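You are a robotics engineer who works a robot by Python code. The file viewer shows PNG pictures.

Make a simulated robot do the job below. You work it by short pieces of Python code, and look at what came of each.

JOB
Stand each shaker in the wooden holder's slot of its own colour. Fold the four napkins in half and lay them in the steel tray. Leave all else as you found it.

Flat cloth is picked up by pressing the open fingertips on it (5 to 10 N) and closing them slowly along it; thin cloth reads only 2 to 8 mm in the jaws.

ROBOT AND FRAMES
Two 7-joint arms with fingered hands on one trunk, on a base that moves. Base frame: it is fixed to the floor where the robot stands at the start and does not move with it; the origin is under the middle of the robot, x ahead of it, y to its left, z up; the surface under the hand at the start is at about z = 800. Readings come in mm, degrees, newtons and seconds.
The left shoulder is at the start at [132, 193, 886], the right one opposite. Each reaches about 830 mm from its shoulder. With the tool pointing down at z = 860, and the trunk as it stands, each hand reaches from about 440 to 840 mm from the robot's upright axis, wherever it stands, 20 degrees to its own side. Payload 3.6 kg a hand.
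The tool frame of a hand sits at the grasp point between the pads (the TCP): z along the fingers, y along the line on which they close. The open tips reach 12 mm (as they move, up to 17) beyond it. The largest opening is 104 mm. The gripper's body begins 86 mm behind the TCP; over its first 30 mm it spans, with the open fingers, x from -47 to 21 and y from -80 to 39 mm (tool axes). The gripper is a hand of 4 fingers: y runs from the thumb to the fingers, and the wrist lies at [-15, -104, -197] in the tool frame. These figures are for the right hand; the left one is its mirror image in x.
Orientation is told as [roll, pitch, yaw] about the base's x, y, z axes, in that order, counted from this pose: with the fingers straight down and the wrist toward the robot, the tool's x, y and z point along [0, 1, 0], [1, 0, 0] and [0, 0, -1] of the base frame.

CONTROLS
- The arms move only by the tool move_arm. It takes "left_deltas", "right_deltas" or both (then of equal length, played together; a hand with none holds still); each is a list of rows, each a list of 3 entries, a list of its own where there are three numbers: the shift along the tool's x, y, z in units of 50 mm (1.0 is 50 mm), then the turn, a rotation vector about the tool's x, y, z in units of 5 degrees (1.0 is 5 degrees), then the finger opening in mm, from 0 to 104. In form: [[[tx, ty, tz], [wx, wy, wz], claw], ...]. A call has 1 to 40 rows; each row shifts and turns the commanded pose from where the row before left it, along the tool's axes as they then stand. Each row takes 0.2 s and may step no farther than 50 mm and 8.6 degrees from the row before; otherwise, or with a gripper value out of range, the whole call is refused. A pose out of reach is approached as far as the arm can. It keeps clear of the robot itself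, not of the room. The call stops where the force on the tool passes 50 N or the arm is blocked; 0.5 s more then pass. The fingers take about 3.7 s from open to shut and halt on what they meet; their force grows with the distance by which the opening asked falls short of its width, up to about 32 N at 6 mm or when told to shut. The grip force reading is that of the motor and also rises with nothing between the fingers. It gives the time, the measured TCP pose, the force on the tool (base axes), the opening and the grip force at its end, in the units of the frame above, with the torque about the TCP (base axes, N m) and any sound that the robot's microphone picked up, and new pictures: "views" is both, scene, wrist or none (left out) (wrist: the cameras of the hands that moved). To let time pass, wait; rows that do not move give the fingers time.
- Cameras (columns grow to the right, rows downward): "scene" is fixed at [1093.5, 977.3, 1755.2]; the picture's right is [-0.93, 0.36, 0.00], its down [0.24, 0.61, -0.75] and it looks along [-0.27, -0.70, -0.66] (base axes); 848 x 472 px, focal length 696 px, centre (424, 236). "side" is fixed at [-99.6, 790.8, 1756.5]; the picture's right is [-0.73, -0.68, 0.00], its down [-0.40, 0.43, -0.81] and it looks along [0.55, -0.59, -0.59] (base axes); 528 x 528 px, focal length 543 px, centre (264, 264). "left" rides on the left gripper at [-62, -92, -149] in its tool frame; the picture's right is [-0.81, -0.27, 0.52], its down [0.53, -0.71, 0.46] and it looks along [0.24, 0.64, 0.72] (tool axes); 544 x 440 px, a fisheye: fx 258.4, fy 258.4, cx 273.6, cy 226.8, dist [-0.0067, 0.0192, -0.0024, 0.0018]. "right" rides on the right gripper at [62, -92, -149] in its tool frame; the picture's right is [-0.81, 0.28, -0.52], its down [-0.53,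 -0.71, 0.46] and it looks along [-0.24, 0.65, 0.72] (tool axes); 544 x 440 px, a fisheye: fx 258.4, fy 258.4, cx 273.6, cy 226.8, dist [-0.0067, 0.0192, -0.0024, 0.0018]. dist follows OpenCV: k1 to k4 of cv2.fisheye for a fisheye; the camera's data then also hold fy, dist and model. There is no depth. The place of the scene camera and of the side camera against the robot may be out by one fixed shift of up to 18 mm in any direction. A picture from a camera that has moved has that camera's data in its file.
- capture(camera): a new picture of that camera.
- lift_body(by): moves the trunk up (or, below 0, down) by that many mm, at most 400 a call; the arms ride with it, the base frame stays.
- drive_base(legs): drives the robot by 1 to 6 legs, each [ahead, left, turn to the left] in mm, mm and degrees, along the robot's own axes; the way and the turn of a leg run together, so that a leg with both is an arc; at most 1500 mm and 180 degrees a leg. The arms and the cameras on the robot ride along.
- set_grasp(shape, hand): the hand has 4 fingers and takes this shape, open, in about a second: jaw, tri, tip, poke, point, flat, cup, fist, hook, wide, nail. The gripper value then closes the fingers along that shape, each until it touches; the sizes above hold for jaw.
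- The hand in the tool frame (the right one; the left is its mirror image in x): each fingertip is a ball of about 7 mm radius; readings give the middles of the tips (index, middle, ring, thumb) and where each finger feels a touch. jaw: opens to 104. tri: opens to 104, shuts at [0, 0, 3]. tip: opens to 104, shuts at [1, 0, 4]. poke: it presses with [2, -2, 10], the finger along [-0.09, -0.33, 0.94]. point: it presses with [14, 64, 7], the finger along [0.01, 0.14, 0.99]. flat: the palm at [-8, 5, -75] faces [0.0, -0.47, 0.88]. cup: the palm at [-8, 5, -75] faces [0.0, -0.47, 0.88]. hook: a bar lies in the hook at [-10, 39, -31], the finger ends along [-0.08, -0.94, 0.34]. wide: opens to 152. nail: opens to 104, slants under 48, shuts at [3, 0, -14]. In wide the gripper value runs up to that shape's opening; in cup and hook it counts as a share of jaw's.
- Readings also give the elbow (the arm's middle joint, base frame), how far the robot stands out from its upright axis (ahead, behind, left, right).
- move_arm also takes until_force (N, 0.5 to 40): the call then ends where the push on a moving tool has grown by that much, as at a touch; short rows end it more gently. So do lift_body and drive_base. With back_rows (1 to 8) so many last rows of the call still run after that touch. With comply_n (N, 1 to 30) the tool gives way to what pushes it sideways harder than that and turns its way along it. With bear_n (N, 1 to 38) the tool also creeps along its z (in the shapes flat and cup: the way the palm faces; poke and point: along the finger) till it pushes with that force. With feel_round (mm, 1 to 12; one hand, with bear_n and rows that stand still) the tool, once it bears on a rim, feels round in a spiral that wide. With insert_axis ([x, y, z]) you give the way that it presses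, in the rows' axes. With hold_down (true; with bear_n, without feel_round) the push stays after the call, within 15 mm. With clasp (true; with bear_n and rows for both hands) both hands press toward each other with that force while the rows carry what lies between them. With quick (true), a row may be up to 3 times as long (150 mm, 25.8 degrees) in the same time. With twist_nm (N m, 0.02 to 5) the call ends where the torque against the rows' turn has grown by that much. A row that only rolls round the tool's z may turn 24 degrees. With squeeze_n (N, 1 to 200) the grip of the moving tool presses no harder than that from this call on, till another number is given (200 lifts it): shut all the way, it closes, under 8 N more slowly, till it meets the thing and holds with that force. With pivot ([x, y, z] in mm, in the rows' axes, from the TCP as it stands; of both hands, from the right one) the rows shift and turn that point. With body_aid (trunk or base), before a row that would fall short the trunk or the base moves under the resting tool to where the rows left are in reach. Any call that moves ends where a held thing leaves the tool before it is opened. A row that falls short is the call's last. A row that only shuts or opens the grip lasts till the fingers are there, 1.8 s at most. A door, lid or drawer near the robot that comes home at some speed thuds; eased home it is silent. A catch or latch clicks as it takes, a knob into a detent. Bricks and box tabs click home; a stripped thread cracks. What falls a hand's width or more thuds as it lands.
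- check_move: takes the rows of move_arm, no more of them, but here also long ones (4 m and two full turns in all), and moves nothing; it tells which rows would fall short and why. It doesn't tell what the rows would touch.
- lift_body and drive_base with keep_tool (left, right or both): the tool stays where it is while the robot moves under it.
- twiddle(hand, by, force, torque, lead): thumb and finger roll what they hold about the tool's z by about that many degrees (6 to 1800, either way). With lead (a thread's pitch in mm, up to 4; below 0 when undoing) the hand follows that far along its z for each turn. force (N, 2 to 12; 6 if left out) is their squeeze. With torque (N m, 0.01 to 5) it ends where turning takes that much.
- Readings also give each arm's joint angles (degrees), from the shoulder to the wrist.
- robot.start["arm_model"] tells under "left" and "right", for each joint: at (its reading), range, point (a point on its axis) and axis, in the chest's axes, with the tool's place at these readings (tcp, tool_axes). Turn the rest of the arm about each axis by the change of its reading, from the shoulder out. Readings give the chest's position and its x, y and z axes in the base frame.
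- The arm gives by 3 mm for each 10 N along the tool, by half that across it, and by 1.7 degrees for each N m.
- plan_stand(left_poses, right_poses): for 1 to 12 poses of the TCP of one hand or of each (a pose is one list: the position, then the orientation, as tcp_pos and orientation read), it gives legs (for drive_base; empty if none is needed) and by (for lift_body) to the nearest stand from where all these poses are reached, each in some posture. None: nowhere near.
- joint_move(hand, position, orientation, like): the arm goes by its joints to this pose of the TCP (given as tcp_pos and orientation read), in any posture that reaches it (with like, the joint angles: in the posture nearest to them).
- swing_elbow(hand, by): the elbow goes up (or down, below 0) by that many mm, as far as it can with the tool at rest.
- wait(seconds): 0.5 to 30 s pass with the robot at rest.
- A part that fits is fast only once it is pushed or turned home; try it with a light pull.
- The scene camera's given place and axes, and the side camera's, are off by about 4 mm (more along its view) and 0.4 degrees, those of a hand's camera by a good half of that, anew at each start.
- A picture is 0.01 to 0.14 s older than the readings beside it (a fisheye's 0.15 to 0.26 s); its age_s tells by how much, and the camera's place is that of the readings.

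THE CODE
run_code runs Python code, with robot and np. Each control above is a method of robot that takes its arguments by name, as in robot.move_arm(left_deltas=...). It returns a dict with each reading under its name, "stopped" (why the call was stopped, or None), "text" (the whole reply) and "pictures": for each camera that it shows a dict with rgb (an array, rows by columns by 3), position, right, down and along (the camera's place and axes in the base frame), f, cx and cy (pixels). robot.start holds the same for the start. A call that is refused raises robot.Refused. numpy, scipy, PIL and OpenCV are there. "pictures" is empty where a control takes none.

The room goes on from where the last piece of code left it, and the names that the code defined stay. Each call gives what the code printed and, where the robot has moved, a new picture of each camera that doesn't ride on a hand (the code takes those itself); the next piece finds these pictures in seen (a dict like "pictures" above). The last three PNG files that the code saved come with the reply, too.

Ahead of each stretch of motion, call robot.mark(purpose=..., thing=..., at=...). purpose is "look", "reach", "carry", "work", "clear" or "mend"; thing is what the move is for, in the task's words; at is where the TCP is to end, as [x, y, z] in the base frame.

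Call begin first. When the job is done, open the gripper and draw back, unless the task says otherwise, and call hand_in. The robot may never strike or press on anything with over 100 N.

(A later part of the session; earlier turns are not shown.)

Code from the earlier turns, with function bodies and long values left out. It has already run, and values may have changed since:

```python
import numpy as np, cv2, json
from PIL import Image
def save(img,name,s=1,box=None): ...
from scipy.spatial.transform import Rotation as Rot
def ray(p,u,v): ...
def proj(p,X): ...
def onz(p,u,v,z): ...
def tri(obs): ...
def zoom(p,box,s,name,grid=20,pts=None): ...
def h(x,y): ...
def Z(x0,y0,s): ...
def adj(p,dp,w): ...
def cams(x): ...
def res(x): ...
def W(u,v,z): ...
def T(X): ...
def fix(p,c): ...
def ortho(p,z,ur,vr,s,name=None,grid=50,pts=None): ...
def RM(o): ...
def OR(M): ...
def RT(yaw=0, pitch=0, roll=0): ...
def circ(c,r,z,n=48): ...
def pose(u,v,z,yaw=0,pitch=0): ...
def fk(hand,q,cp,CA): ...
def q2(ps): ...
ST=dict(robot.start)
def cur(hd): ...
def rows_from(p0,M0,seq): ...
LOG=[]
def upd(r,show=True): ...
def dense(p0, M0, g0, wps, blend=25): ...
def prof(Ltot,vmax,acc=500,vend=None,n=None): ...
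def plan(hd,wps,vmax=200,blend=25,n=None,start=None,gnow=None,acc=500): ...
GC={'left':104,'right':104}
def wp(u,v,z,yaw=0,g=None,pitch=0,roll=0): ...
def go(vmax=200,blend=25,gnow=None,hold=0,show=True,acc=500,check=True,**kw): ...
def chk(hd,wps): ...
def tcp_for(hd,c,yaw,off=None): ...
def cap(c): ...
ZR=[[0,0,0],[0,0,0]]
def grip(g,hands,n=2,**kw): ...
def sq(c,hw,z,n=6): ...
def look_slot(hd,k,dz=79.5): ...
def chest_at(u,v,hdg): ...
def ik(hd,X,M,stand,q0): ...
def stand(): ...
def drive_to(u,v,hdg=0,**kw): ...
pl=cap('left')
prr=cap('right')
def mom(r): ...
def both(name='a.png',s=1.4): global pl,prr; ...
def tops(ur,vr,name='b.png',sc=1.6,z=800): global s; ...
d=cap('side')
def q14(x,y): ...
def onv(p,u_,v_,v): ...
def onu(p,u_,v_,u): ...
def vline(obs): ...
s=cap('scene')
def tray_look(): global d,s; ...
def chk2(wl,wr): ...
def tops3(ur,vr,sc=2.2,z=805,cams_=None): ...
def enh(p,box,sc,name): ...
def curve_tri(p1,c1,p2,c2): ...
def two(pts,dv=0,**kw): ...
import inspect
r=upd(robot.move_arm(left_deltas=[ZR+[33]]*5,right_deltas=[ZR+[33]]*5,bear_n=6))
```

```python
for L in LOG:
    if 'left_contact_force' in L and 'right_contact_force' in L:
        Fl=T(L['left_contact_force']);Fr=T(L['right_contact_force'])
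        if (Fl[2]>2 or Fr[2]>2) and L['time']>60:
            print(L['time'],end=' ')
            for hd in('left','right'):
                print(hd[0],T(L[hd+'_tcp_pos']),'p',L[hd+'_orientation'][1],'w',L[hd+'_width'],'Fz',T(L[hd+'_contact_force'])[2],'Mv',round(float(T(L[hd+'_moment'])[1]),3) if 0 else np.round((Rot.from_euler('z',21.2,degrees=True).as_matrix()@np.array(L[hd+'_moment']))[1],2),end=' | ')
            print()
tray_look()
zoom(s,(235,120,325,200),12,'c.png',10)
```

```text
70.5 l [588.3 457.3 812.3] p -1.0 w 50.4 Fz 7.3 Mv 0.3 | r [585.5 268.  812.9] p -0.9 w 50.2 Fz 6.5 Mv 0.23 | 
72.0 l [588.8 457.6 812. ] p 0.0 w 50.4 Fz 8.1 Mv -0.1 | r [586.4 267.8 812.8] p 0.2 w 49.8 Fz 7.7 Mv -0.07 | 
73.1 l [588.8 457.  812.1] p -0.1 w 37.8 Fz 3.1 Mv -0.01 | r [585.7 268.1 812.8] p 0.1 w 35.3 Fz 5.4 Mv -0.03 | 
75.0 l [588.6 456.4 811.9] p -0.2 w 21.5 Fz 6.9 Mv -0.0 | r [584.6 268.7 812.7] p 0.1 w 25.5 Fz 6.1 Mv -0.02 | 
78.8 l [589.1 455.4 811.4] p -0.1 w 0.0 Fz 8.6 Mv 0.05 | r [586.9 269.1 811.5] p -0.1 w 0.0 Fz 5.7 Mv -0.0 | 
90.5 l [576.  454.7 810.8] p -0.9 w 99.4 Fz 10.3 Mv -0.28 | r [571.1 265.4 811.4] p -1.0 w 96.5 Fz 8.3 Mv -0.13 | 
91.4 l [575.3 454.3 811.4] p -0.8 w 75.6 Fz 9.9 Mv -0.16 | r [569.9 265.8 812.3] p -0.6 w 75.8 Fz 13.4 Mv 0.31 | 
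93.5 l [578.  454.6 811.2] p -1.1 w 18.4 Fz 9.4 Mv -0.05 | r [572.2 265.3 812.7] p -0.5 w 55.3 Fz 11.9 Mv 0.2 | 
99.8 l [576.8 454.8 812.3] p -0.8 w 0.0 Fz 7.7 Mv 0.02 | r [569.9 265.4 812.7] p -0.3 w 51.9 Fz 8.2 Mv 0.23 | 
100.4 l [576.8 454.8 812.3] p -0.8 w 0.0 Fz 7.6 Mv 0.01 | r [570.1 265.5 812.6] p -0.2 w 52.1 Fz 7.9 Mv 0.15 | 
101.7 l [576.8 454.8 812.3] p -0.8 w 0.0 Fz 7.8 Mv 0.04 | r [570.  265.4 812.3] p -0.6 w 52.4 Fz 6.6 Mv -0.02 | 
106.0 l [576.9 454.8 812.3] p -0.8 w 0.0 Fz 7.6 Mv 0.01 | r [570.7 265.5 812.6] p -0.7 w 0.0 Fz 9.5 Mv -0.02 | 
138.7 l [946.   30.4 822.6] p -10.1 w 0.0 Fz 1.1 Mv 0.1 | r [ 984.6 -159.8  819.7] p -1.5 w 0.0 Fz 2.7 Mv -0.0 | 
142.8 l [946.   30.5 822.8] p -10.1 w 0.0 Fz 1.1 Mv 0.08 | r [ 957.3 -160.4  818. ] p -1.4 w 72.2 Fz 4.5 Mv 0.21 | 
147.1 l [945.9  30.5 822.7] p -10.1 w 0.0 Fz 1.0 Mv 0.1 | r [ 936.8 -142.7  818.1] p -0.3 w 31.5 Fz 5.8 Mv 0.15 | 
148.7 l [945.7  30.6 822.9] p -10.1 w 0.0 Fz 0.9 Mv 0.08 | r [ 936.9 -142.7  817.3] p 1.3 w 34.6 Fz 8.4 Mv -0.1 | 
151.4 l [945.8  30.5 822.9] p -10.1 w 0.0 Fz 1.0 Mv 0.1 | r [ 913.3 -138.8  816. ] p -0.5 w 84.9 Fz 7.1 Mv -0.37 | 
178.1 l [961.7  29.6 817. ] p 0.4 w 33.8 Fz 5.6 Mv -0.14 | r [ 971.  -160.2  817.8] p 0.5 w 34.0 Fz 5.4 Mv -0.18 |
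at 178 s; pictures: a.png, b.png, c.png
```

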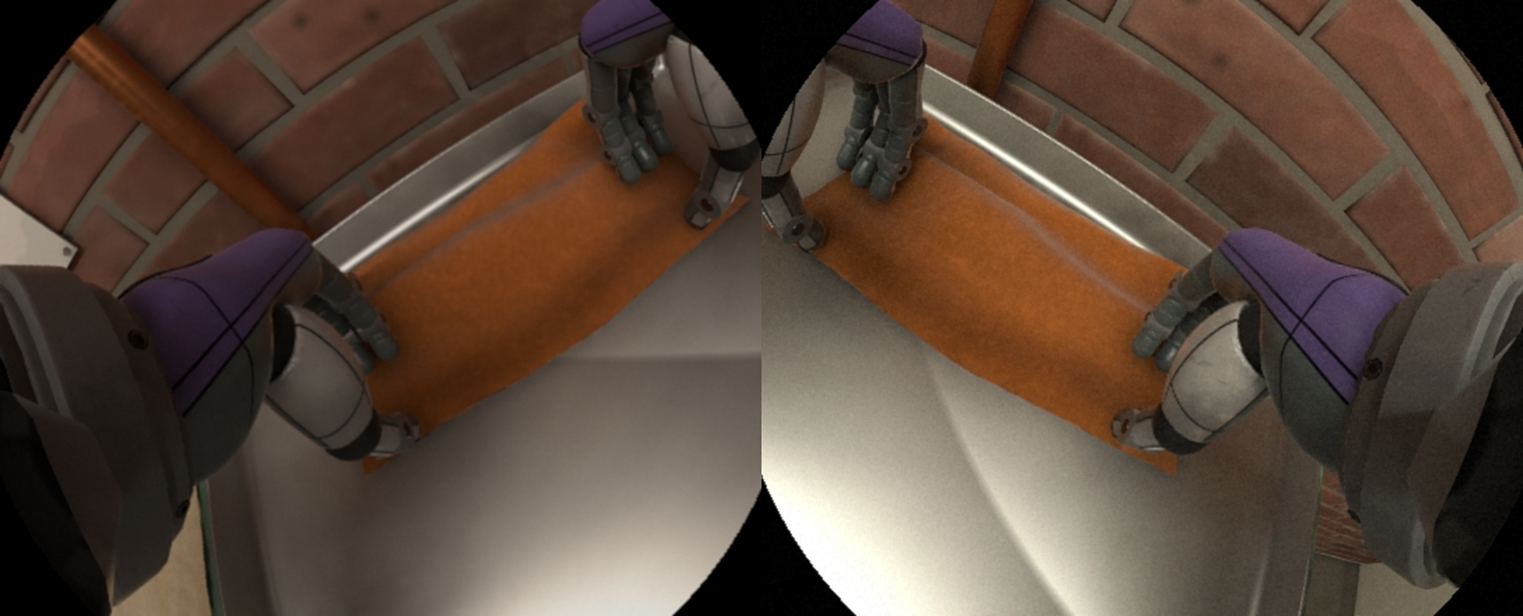

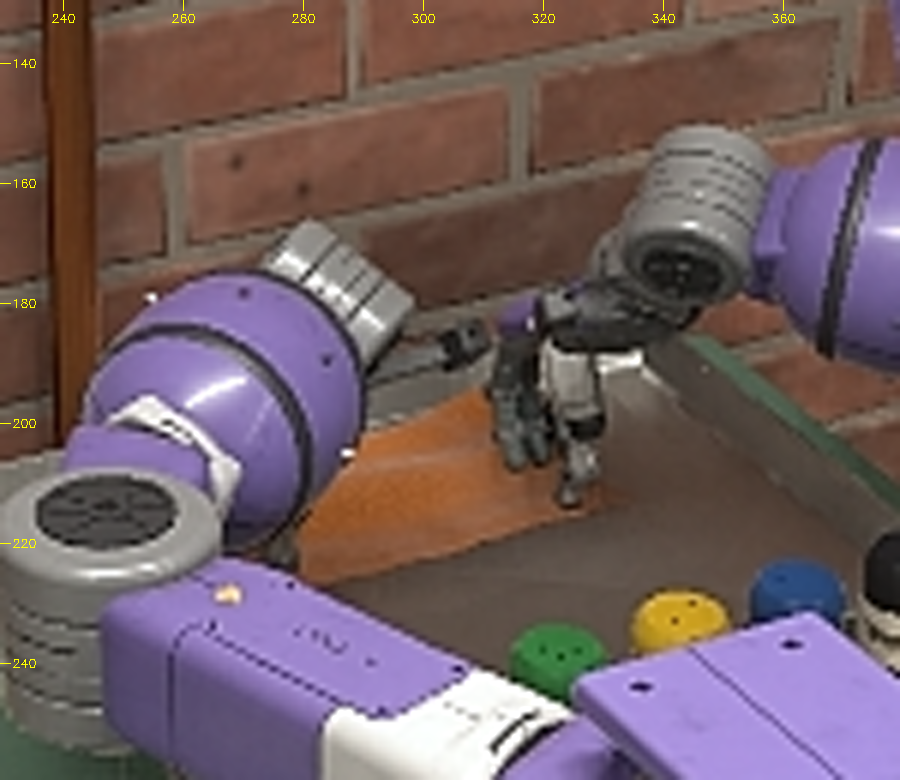

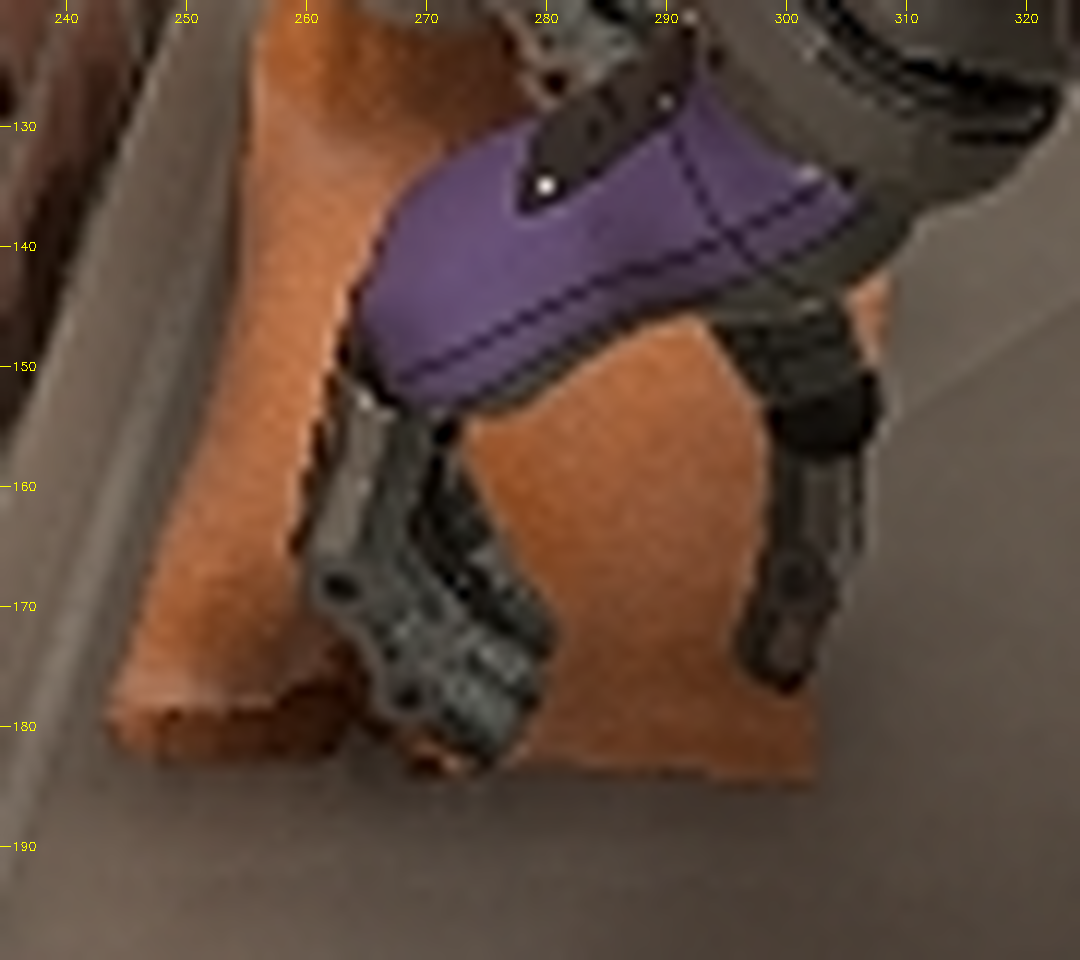

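```python
rows=[[[0,0,0],[-1.7/5,0,0],33]]+[ZR+[33]]*3
r=upd(robot.move_arm(left_deltas=rows,right_deltas=rows,bear_n=7))
mom(r)
```

```text
t 179.4 stopped: None
  left T [960.8  29.6 817.2] rpy [-0.2 -0.8 -0.2] w 31.2 gf 0.1 F [-0.1 -0.4  7.4] q [123, 27, -90, 78, 57, -66, 59] el [ 652.1  251.8 1023. ]
  right T [ 970.4 -160.1  817.8] rpy [ 0.  -1.   0.1] w 30.8 gf 0.1 F [-0.7 -0.4  7.6] q [118, 28, -81, 76, -127, 68, -128] el [ 646.1 -366.1  999. ]
   left Fz 7.4 Mu,Mv [0.065, 0.165] touch None tips [[-6.2, 24.0, 4.1], [9.8, 24.1, 3.9], [28.5, 23.7, 1.2], [0.4, -23.6, 3.3]]
   right Fz 7.6 Mu,Mv [-0.033, 0.03] touch None tips [[5.9, 23.3, 3.4], [-11.3, 24.1, 4.9], [-28.3, 24.5, -1.2], [0.0, -23.4, 2.9]]
at 179 s; pictures: scene, side
```

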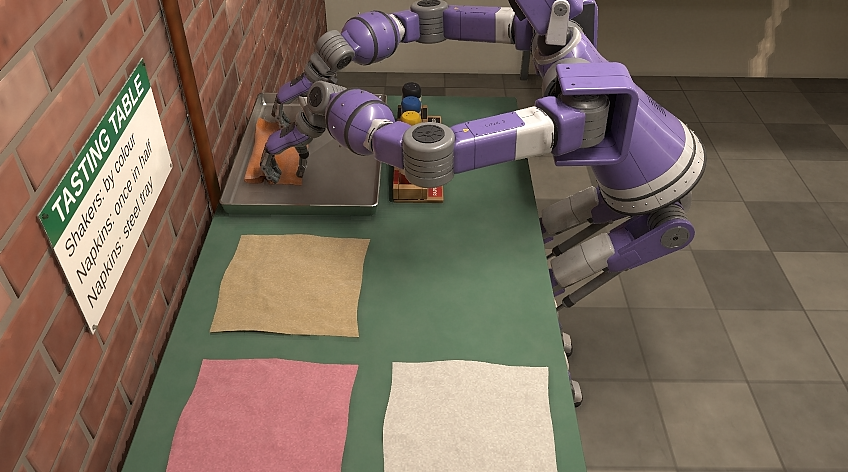

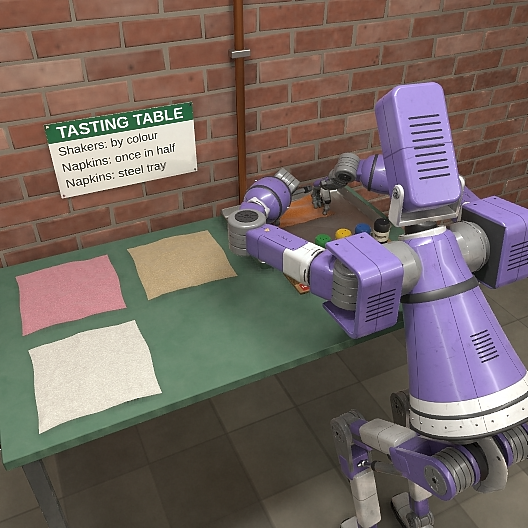

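```python
robot.mark(purpose='mend',thing='orange napkin',at=W(946,30,817).tolist())
def shut_rows(dy,n,dp=0,lead=1,tail=3):
    rows=[[[0,dy/n/50*0.3,0],[dp/5,0,0],0]]*lead+[[[0,dy/n/50,0],[0,0,0],0]]*n+[ZR+[0]]*tail
    return rows
r=upd(robot.move_arm(left_deltas=shut_rows(-14.5,5,0.5),right_deltas=shut_rows(-14.5,5,0.2),bear_n=7))
GC['left']=GC['right']=0
mom(r)
tray_look()
zoom(s,(235,120,325,200),12,'c.png',10)
```

```text
t 181.7 stopped: None
  left T [945.7  29.1 817.2] rpy [-0.3 -0.5 -0.3] w 0.0 gf 29.8 F [ 0.5 -2.1  6. ] q [123, 29, -90, 82, 56, -67, 61] el [ 648.1  262.1 1023. ]
  right T [ 954.9 -158.7  818.1] rpy [ 0.2 -0.9  0.2] w 0.0 gf 31.9 F [-0.7  2.2  7.8] q [118, 30, -81, 81, -128, 70, -126] el [ 641.9 -377.4  999. ]
   left Fz 6.0 Mu,Mv [0.06, 0.066] touch None tips [[-6.1, 3.7, 4.8], [8.0, 2.9, 4.0], [28.0, -0.1, 0.9], [0.2, -8.6, 3.9]]
   right Fz 7.8 Mu,Mv [-0.027, 0.043] touch None tips [[7.3, 2.9, 4.3], [-9.8, 5.0, 4.2], [-28.7, 0.2, 0.6], [0.1, -4.3, 2.2]]
at 182 s; pictures: scene, side, a.png, b.png, c.png
```

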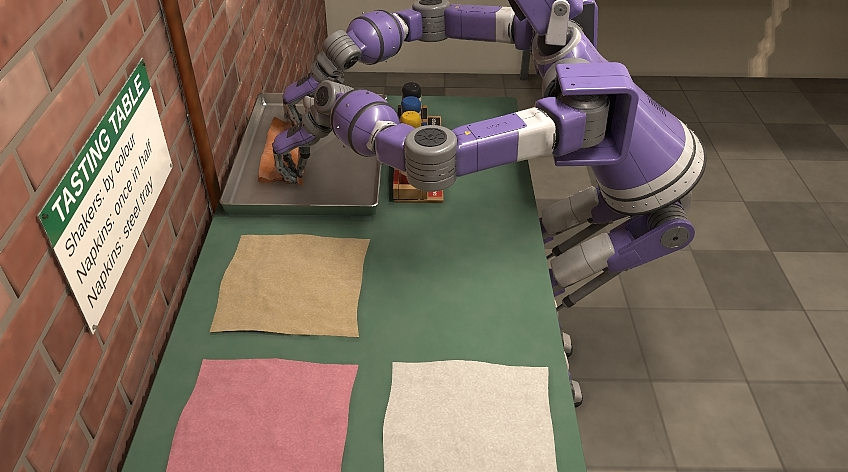

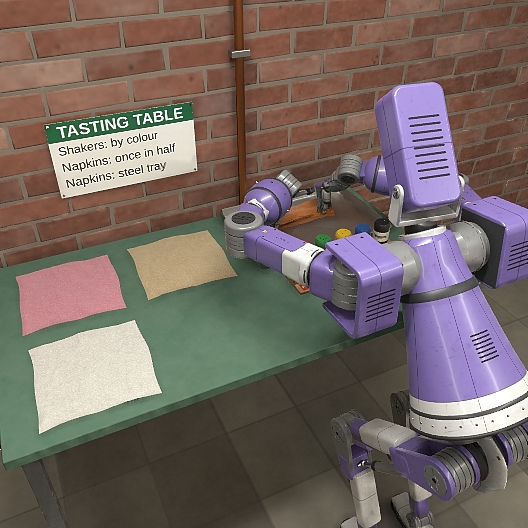

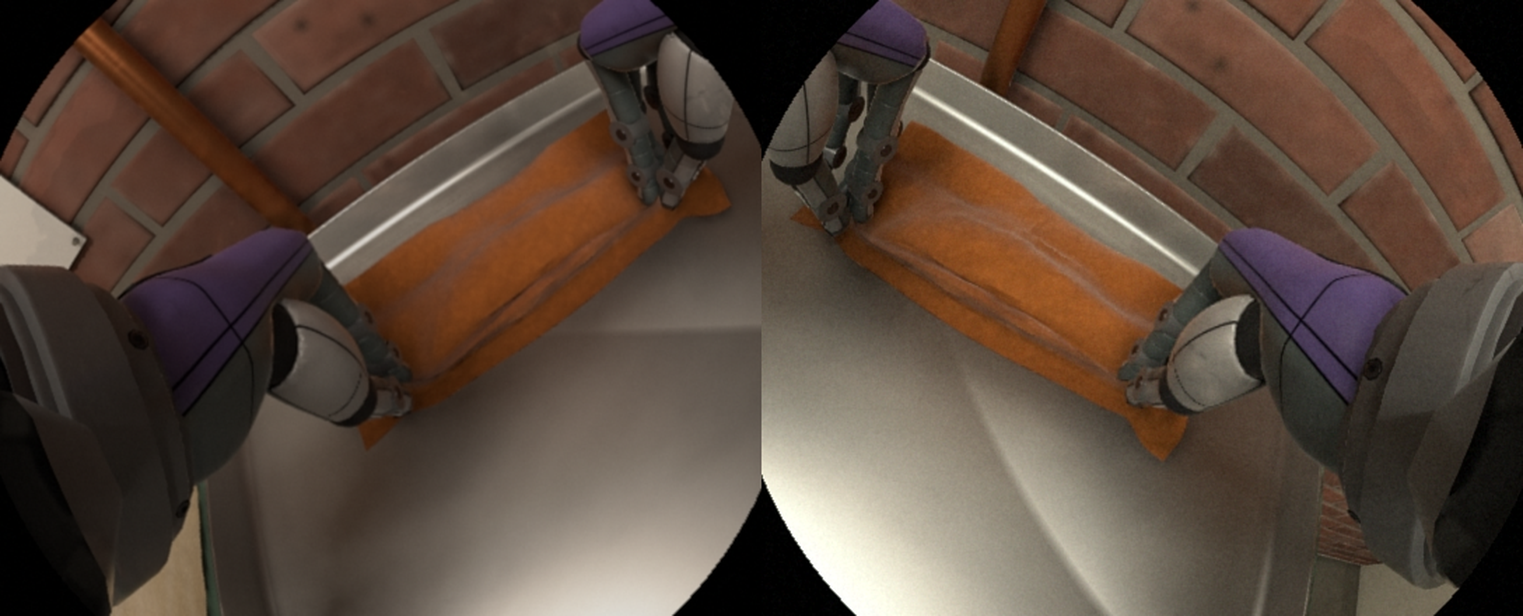

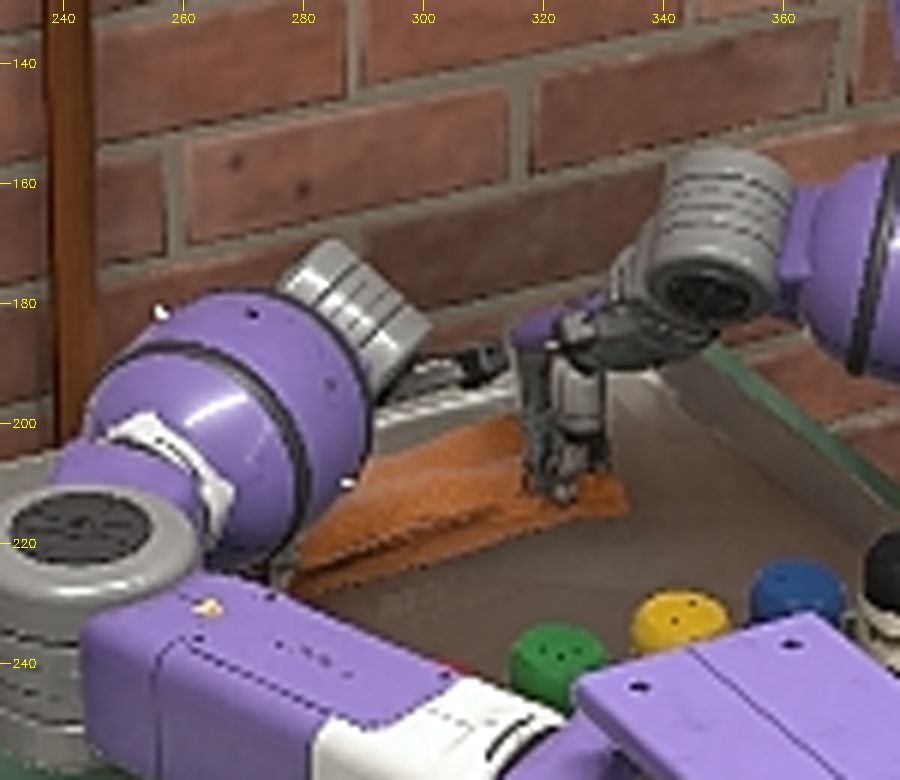

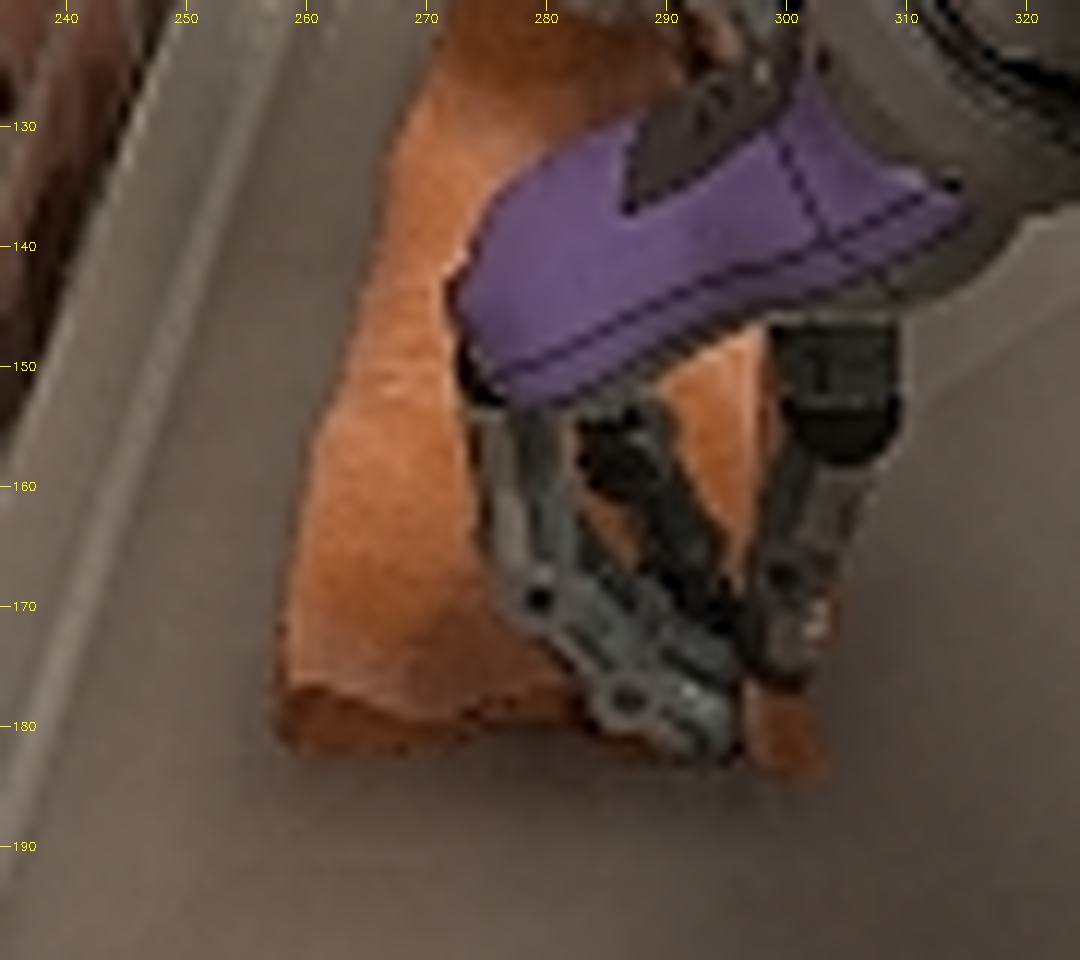

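```python
robot.mark(purpose='mend',thing='orange napkin',at=W(950,30,1075).tolist())
vl,vr=29.5,-159
r=go(left=[wp(947,29.3,850,0,0,0),wp(950,vl,1075,0,0,0)],right=[wp(954,-158.8,850,0,0,0),wp(950,vr,1075,0,0,0)],vmax=150,blend=15,hold=3)
mom(r)
tray_look()
zoom(s,(200,20,400,220),5,'c.png',20); zoom(d,(220,100,380,260),6,'b.png',20)
```

```text
t 184.8 stopped: None
  left T [ 950.9   29.1 1070.7] rpy [0.1 0.2 0.2] w 0.0 gf 29.9 F [ 0.3 -2.6  0.2] q [147, 19, -80, 61, 74, -87, 41] el [ 644.2  211.3 1147. ]
  right T [ 952.1 -159.1 1069.5] rpy [-0.3  0.3 -0.2] w 0.0 gf 32.2 F [-0.3  1.8 -0.2] q [143, 20, -72, 61, -112, 90, -142] el [ 646.9 -329.4 1131. ]
   left Fz 0.2 Mu,Mv [0.084, 0.033] touch None tips [[-6.1, 3.7, 4.8], [8.0, 2.9, 4.0], [28.0, -0.1, 0.9], [-1.8, -8.8, 4.3]]
   right Fz -0.2 Mu,Mv [0.02, -0.024] touch None tips [[7.3, 2.9, 4.3], [-10.3, 4.6, 4.7], [-28.7, 0.2, 0.6], [-1.3, -3.2, 2.9]]
at 186 s; pictures: scene, side, a.png, c.png, b.png
```

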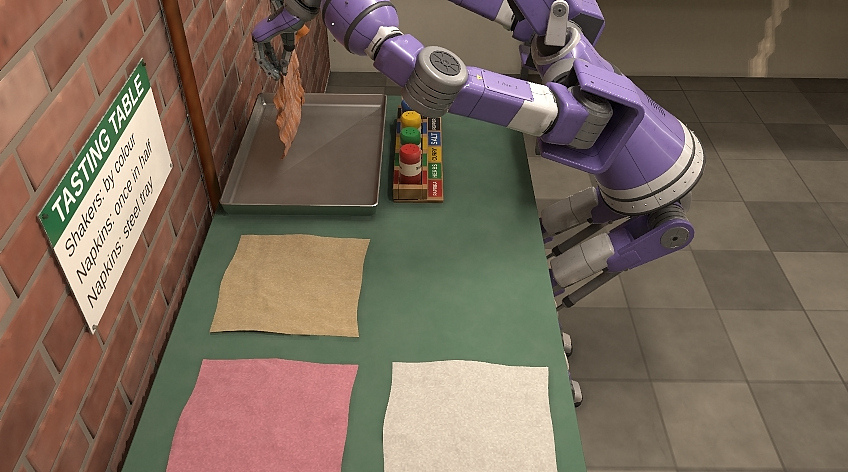

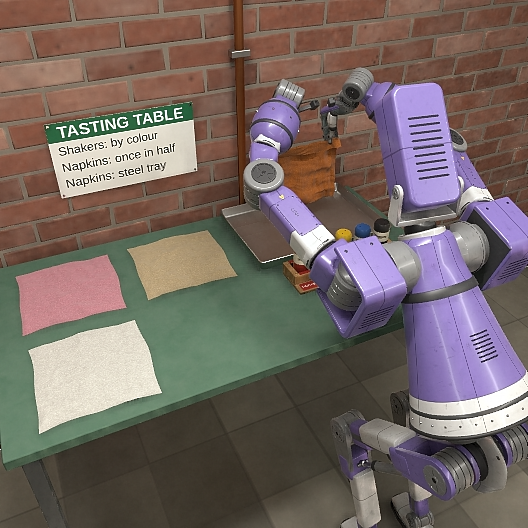

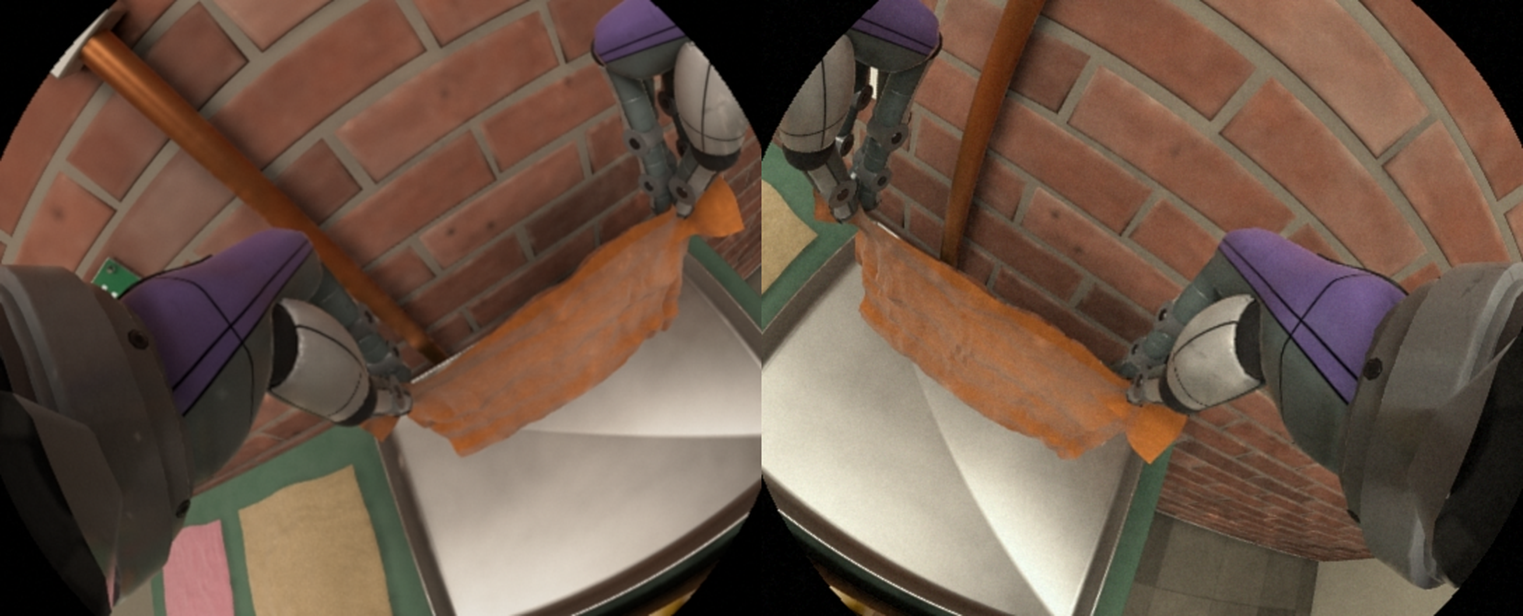

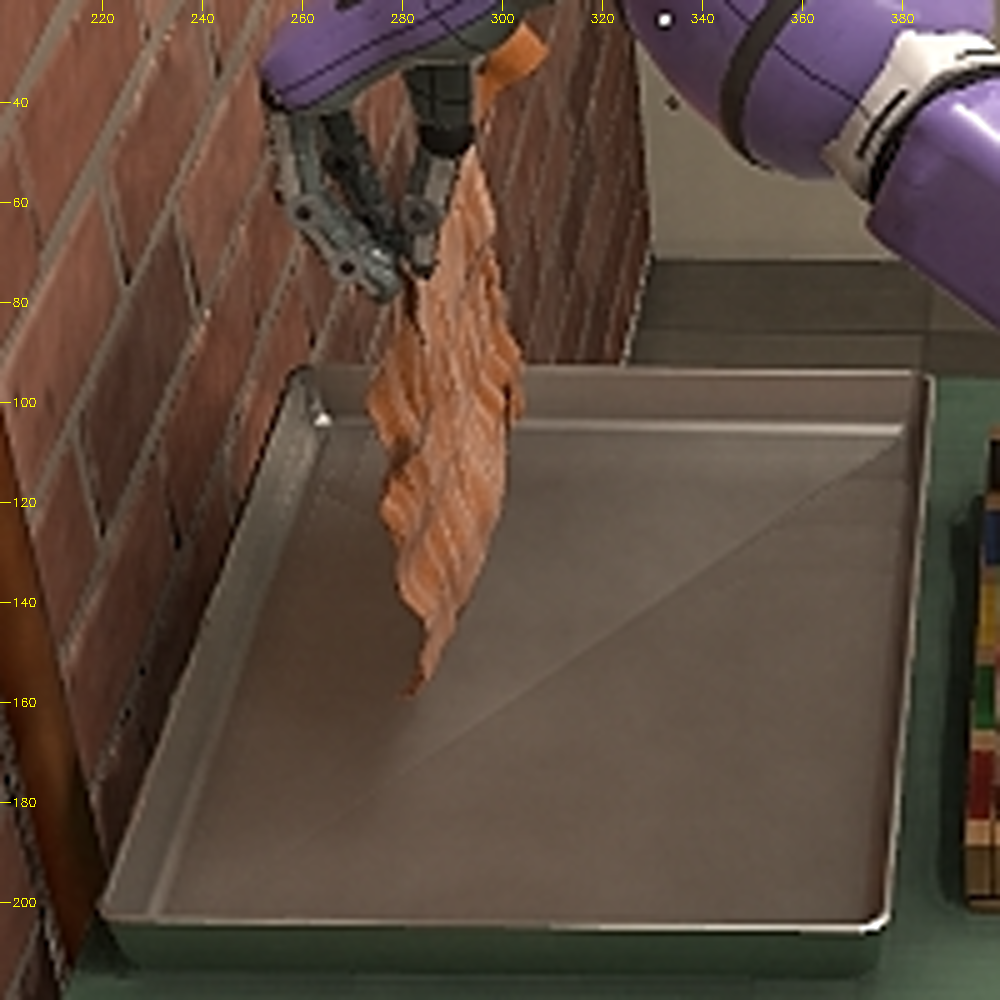

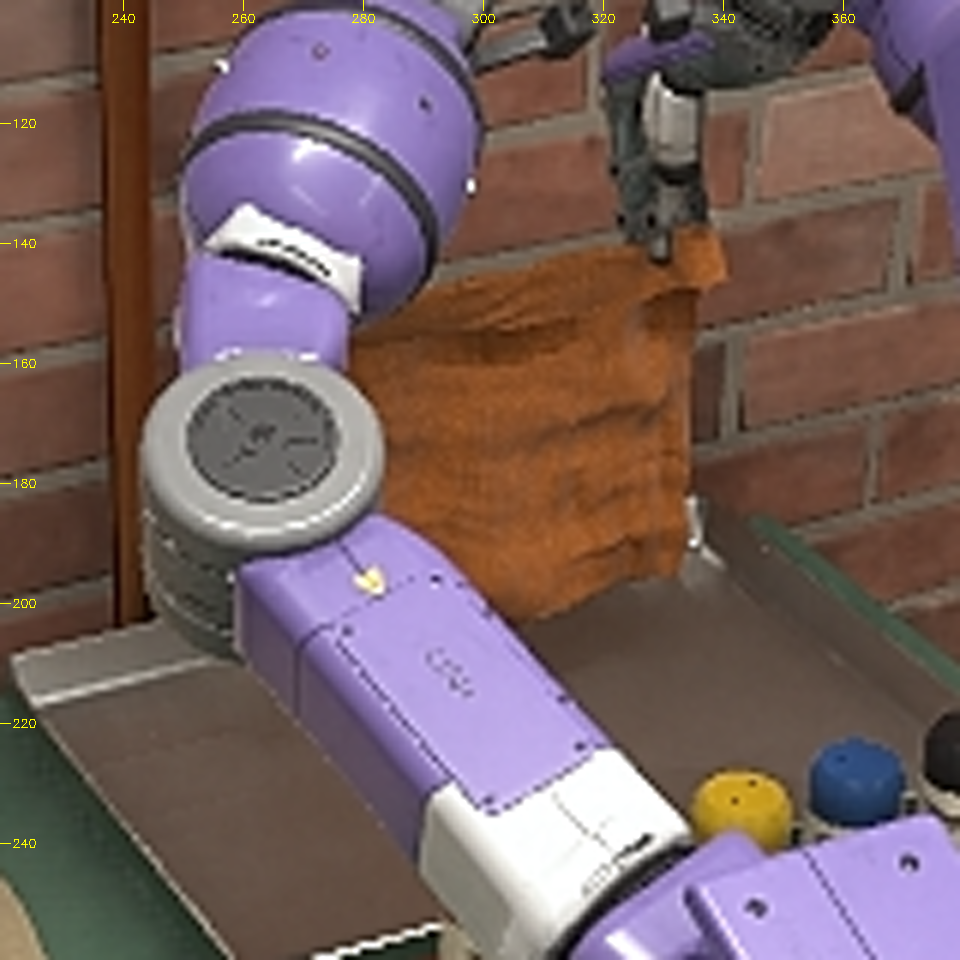

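```python
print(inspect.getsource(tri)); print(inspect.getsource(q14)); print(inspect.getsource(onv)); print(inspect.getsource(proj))
print('LB on v=65',onv(s,(281,159),65),'v=55',onv(s,(281,159),55))
print('RB on v=-195',onv(d,(333,195),-195), onu(d,(333,195),960))
zoom(pl,(250,120,544,340),4,'a.png',20); zoom(prr,(20,130,320,345),4,'b.png',20)
Image.fromarray(enh(np.array(Image.open('c.png').convert('RGB')))).save('c.png') if 0 else None
```

```text
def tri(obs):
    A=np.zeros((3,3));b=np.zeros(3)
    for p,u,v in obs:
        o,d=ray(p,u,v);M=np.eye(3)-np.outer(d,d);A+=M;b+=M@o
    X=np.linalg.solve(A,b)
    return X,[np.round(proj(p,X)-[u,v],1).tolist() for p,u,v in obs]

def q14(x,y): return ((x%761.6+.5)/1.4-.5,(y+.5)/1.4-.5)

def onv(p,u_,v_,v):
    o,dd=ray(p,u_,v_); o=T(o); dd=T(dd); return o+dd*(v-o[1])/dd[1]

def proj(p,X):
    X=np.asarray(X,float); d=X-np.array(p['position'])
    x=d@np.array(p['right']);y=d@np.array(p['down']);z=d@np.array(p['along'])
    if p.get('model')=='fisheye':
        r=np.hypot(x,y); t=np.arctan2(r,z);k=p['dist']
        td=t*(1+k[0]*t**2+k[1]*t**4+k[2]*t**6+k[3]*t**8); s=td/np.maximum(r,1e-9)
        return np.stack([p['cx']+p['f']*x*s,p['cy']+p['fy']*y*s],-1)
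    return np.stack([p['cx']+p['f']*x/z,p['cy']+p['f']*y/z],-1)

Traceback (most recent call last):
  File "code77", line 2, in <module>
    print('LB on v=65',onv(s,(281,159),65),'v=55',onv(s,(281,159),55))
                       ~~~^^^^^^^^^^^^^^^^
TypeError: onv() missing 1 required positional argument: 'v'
at 186 s; pictures: none, as the robot has not moved
```

```python
print('LB on v=65',onv(s,281,159,65),'v=55',onv(s,281,159,55))
print('RB on v=-195',onv(d,333,195,-195), onu(d,333,195,960))
zoom(pl,(250,120,544,340),4,'a.png',20); zoom(prr,(20,130,320,345),4,'b.png',20)
for X in [(965,62,845),(965,-195,845)]:
    print([np.round(proj(p,W(*X)),0).tolist() for p in (pl,prr,s,d)])
```

```text
LB on v=65 [971.8  65.  873.3] v=55 [974.3  55.  866.2]
RB on v=-195 [ 965.7 -195.   859.2] [ 960.  -191.2  862.9]
[[333.0, 324.0], [73.0, 232.0], [286.0, 169.0], [263.0, 216.0]]
[[476.0, 233.0], [217.0, 323.0], [302.0, 108.0], [333.0, 199.0]]
at 186 s; pictures: a.png, b.png
```

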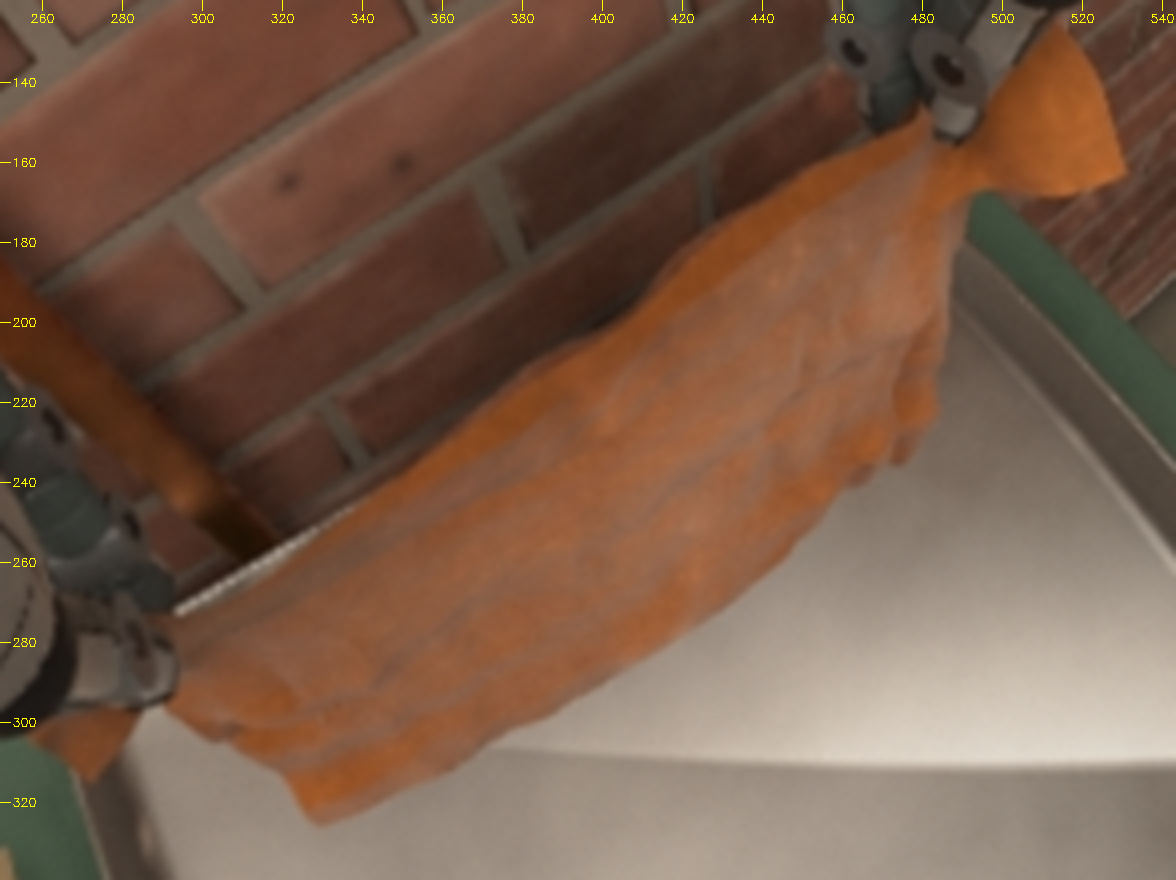

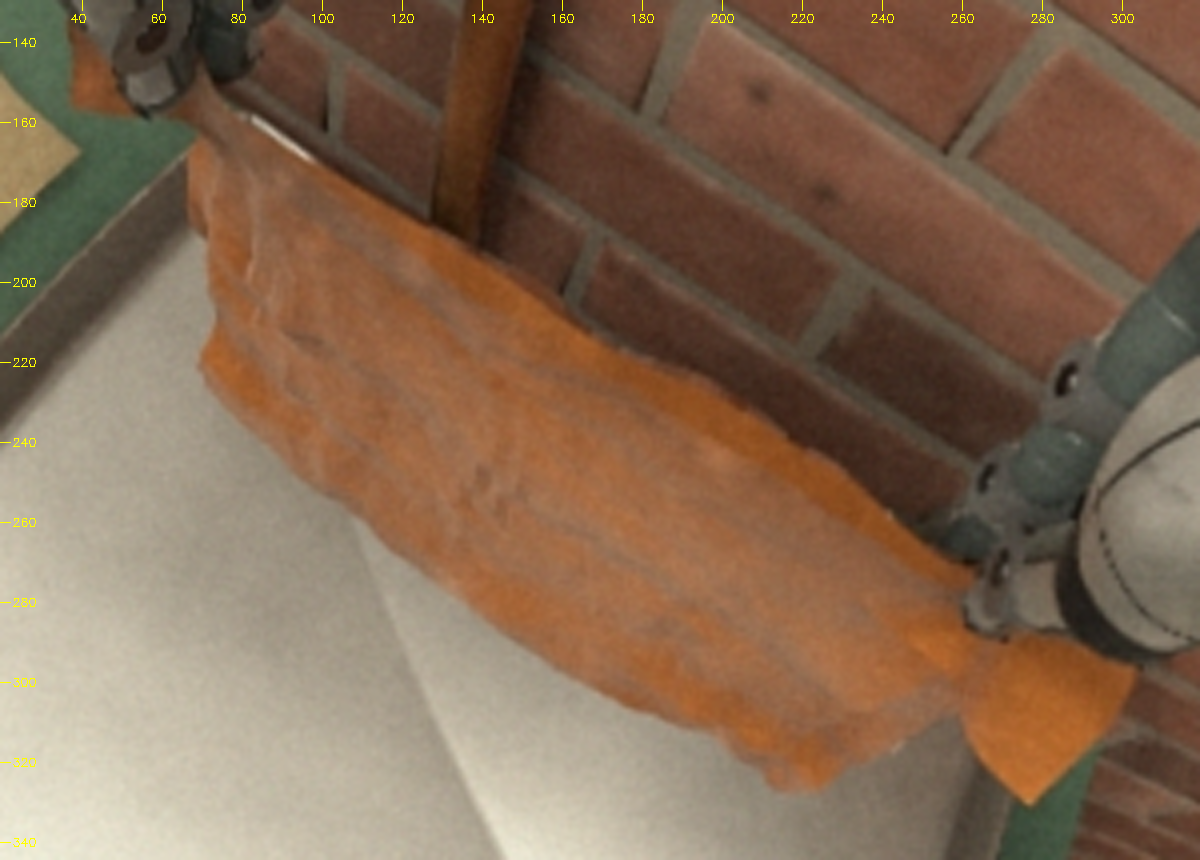

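```python
for nm,obs in dict(LB=[(pl,329,325),(prr,70,222)],LB2=[(pl,329,325),(s,281,159)],LB3=[(pl,329,325),(prr,70,222),(s,290,143)],RB=[(pl,475,236),(prr,213,327),(d,333,195)],RB2=[(pl,482,223),(prr,224,327)],RT=[(pl,531,163),(prr,277,331)],RT2=[(pl,515,126),(prr,303,297)],LT=[(pl,273,314),(prr,38,157)]).items():
    X,e=tri(obs); print(nm,T(X),e)
s2=[cap('scene') for i in range(4)]
sa=dict(s2[0]); sa['rgb']=np.mean([q['rgb'].astype(float) for q in s2],0).astype(np.uint8)
zoom(sa,(255,20,325,170),8,'c.png',10)
d2=[cap('side') for i in range(4)]
da=dict(d2[0]); da['rgb']=np.mean([q['rgb'].astype(float) for q in d2],0).astype(np.uint8)
zoom(da,(270,125,350,215),12,'b.png',10)
```

```text
LB [956.7  54.7 892.4] [[-0.8, -2.7], [-1.9, 2.1]]
LB2 [966.1  62.  869.5] [[-2.2, -4.0], [3.1, 0.7]]
LB3 [952.3  50.  904.9] [[0.3, -2.7], [-2.9, 2.0], [-0.6, -0.1]]
RB [ 954.  -185.1  866.3] [[2.9, -0.0], [-0.3, -1.9], [-0.6, 0.3]]
RB2 [ 960.2 -199.5  873.6] [[1.2, 1.7], [0.9, -1.9]]
RT [ 923.4 -188.  1047.4] [[-0.2, -0.2], [-0.1, 0.3]]
RT2 [ 946.7 -187.9 1070.7] [[-1.0, -1.6], [-1.0, 1.6]]
LT [ 945.4   60.8 1029. ] [[0.1, -0.1], [-0.1, -0.0]]
at 186 s; pictures: c.png, b.png
```

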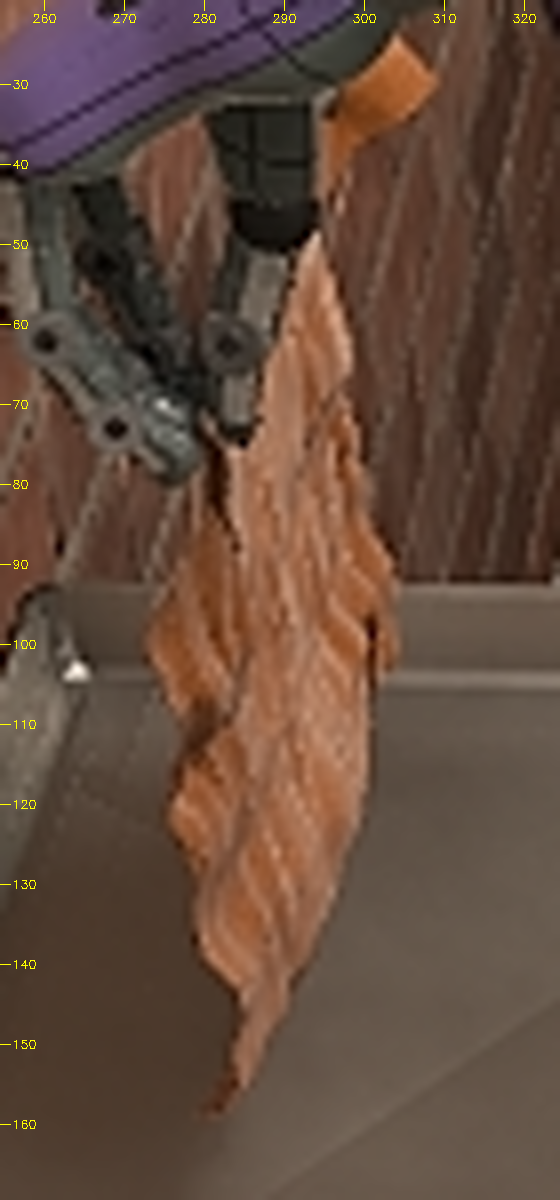

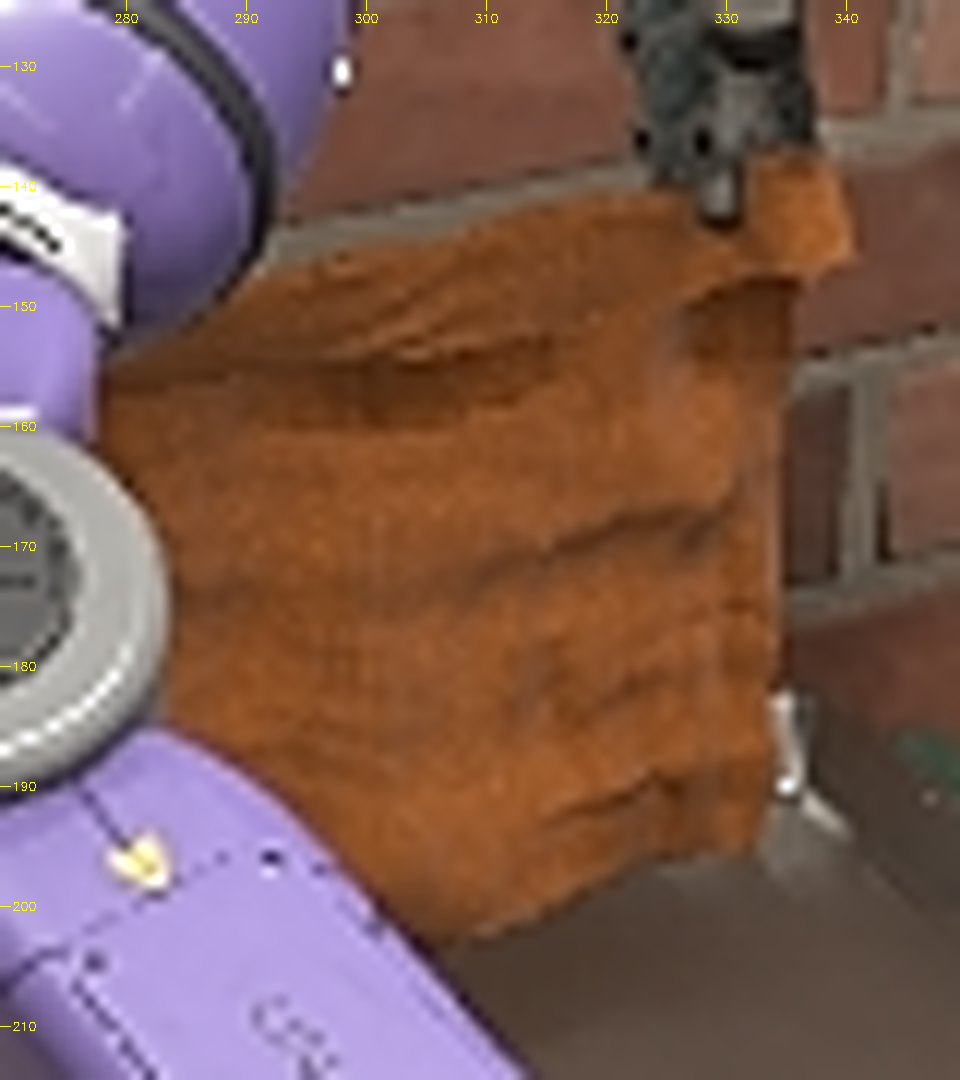

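```python
F0=805
robot.mark(purpose='mend',thing='orange napkin',at=W(835,vl,821).tolist())
vl,vr=29.2,-158.6
pts=[(1028,240,-12,0),(1026,203,-12,0),(988,172,-12,0),(900,85,-6,0),(848,28,0,0),(833,17,0,0)]
r=two(pts,vmax=130,blend=18,hold=1)
mom(r)
tray_look()
zoom(s,(215,60,395,220),6,'c.png',20)
tops3((790,1100),(-230,100),2.6,806,[pl,prr])
```

```text
t 189.3 stopped: None
  left T [832.1  29.9 822.1] rpy [-0.1 -0.1  0.2] w 0.0 gf 30.3 F [ 0.3 -2.5  0.5] q [125, 40, -92, 113, 52, -79, 79] el [ 620.7  313.7 1030. ]
  right T [ 832.2 -158.3  822.8] rpy [ 0.3 -0.1  0. ] w 0.0 gf 31.9 F [0.2 2.1 0.3] q [117, 42, -82, 114, -130, 82, -108] el [ 607.1 -436.9 1001. ]
   left Fz 0.5 Mu,Mv [0.045, 0.05] touch None tips [[-6.1, 3.7, 4.8], [8.0, 2.9, 4.0], [28.0, -0.1, 0.9], [-1.0, -8.5, 4.1]]
   right Fz 0.3 Mu,Mv [0.011, 0.026] touch None tips [[7.3, 2.9, 4.3], [-10.1, 5.7, 5.7], [-28.7, 0.2, 0.6], [-1.3, -3.2, 2.9]]
at 189 s; pictures: scene, side, b.png, c.png, a.png
```

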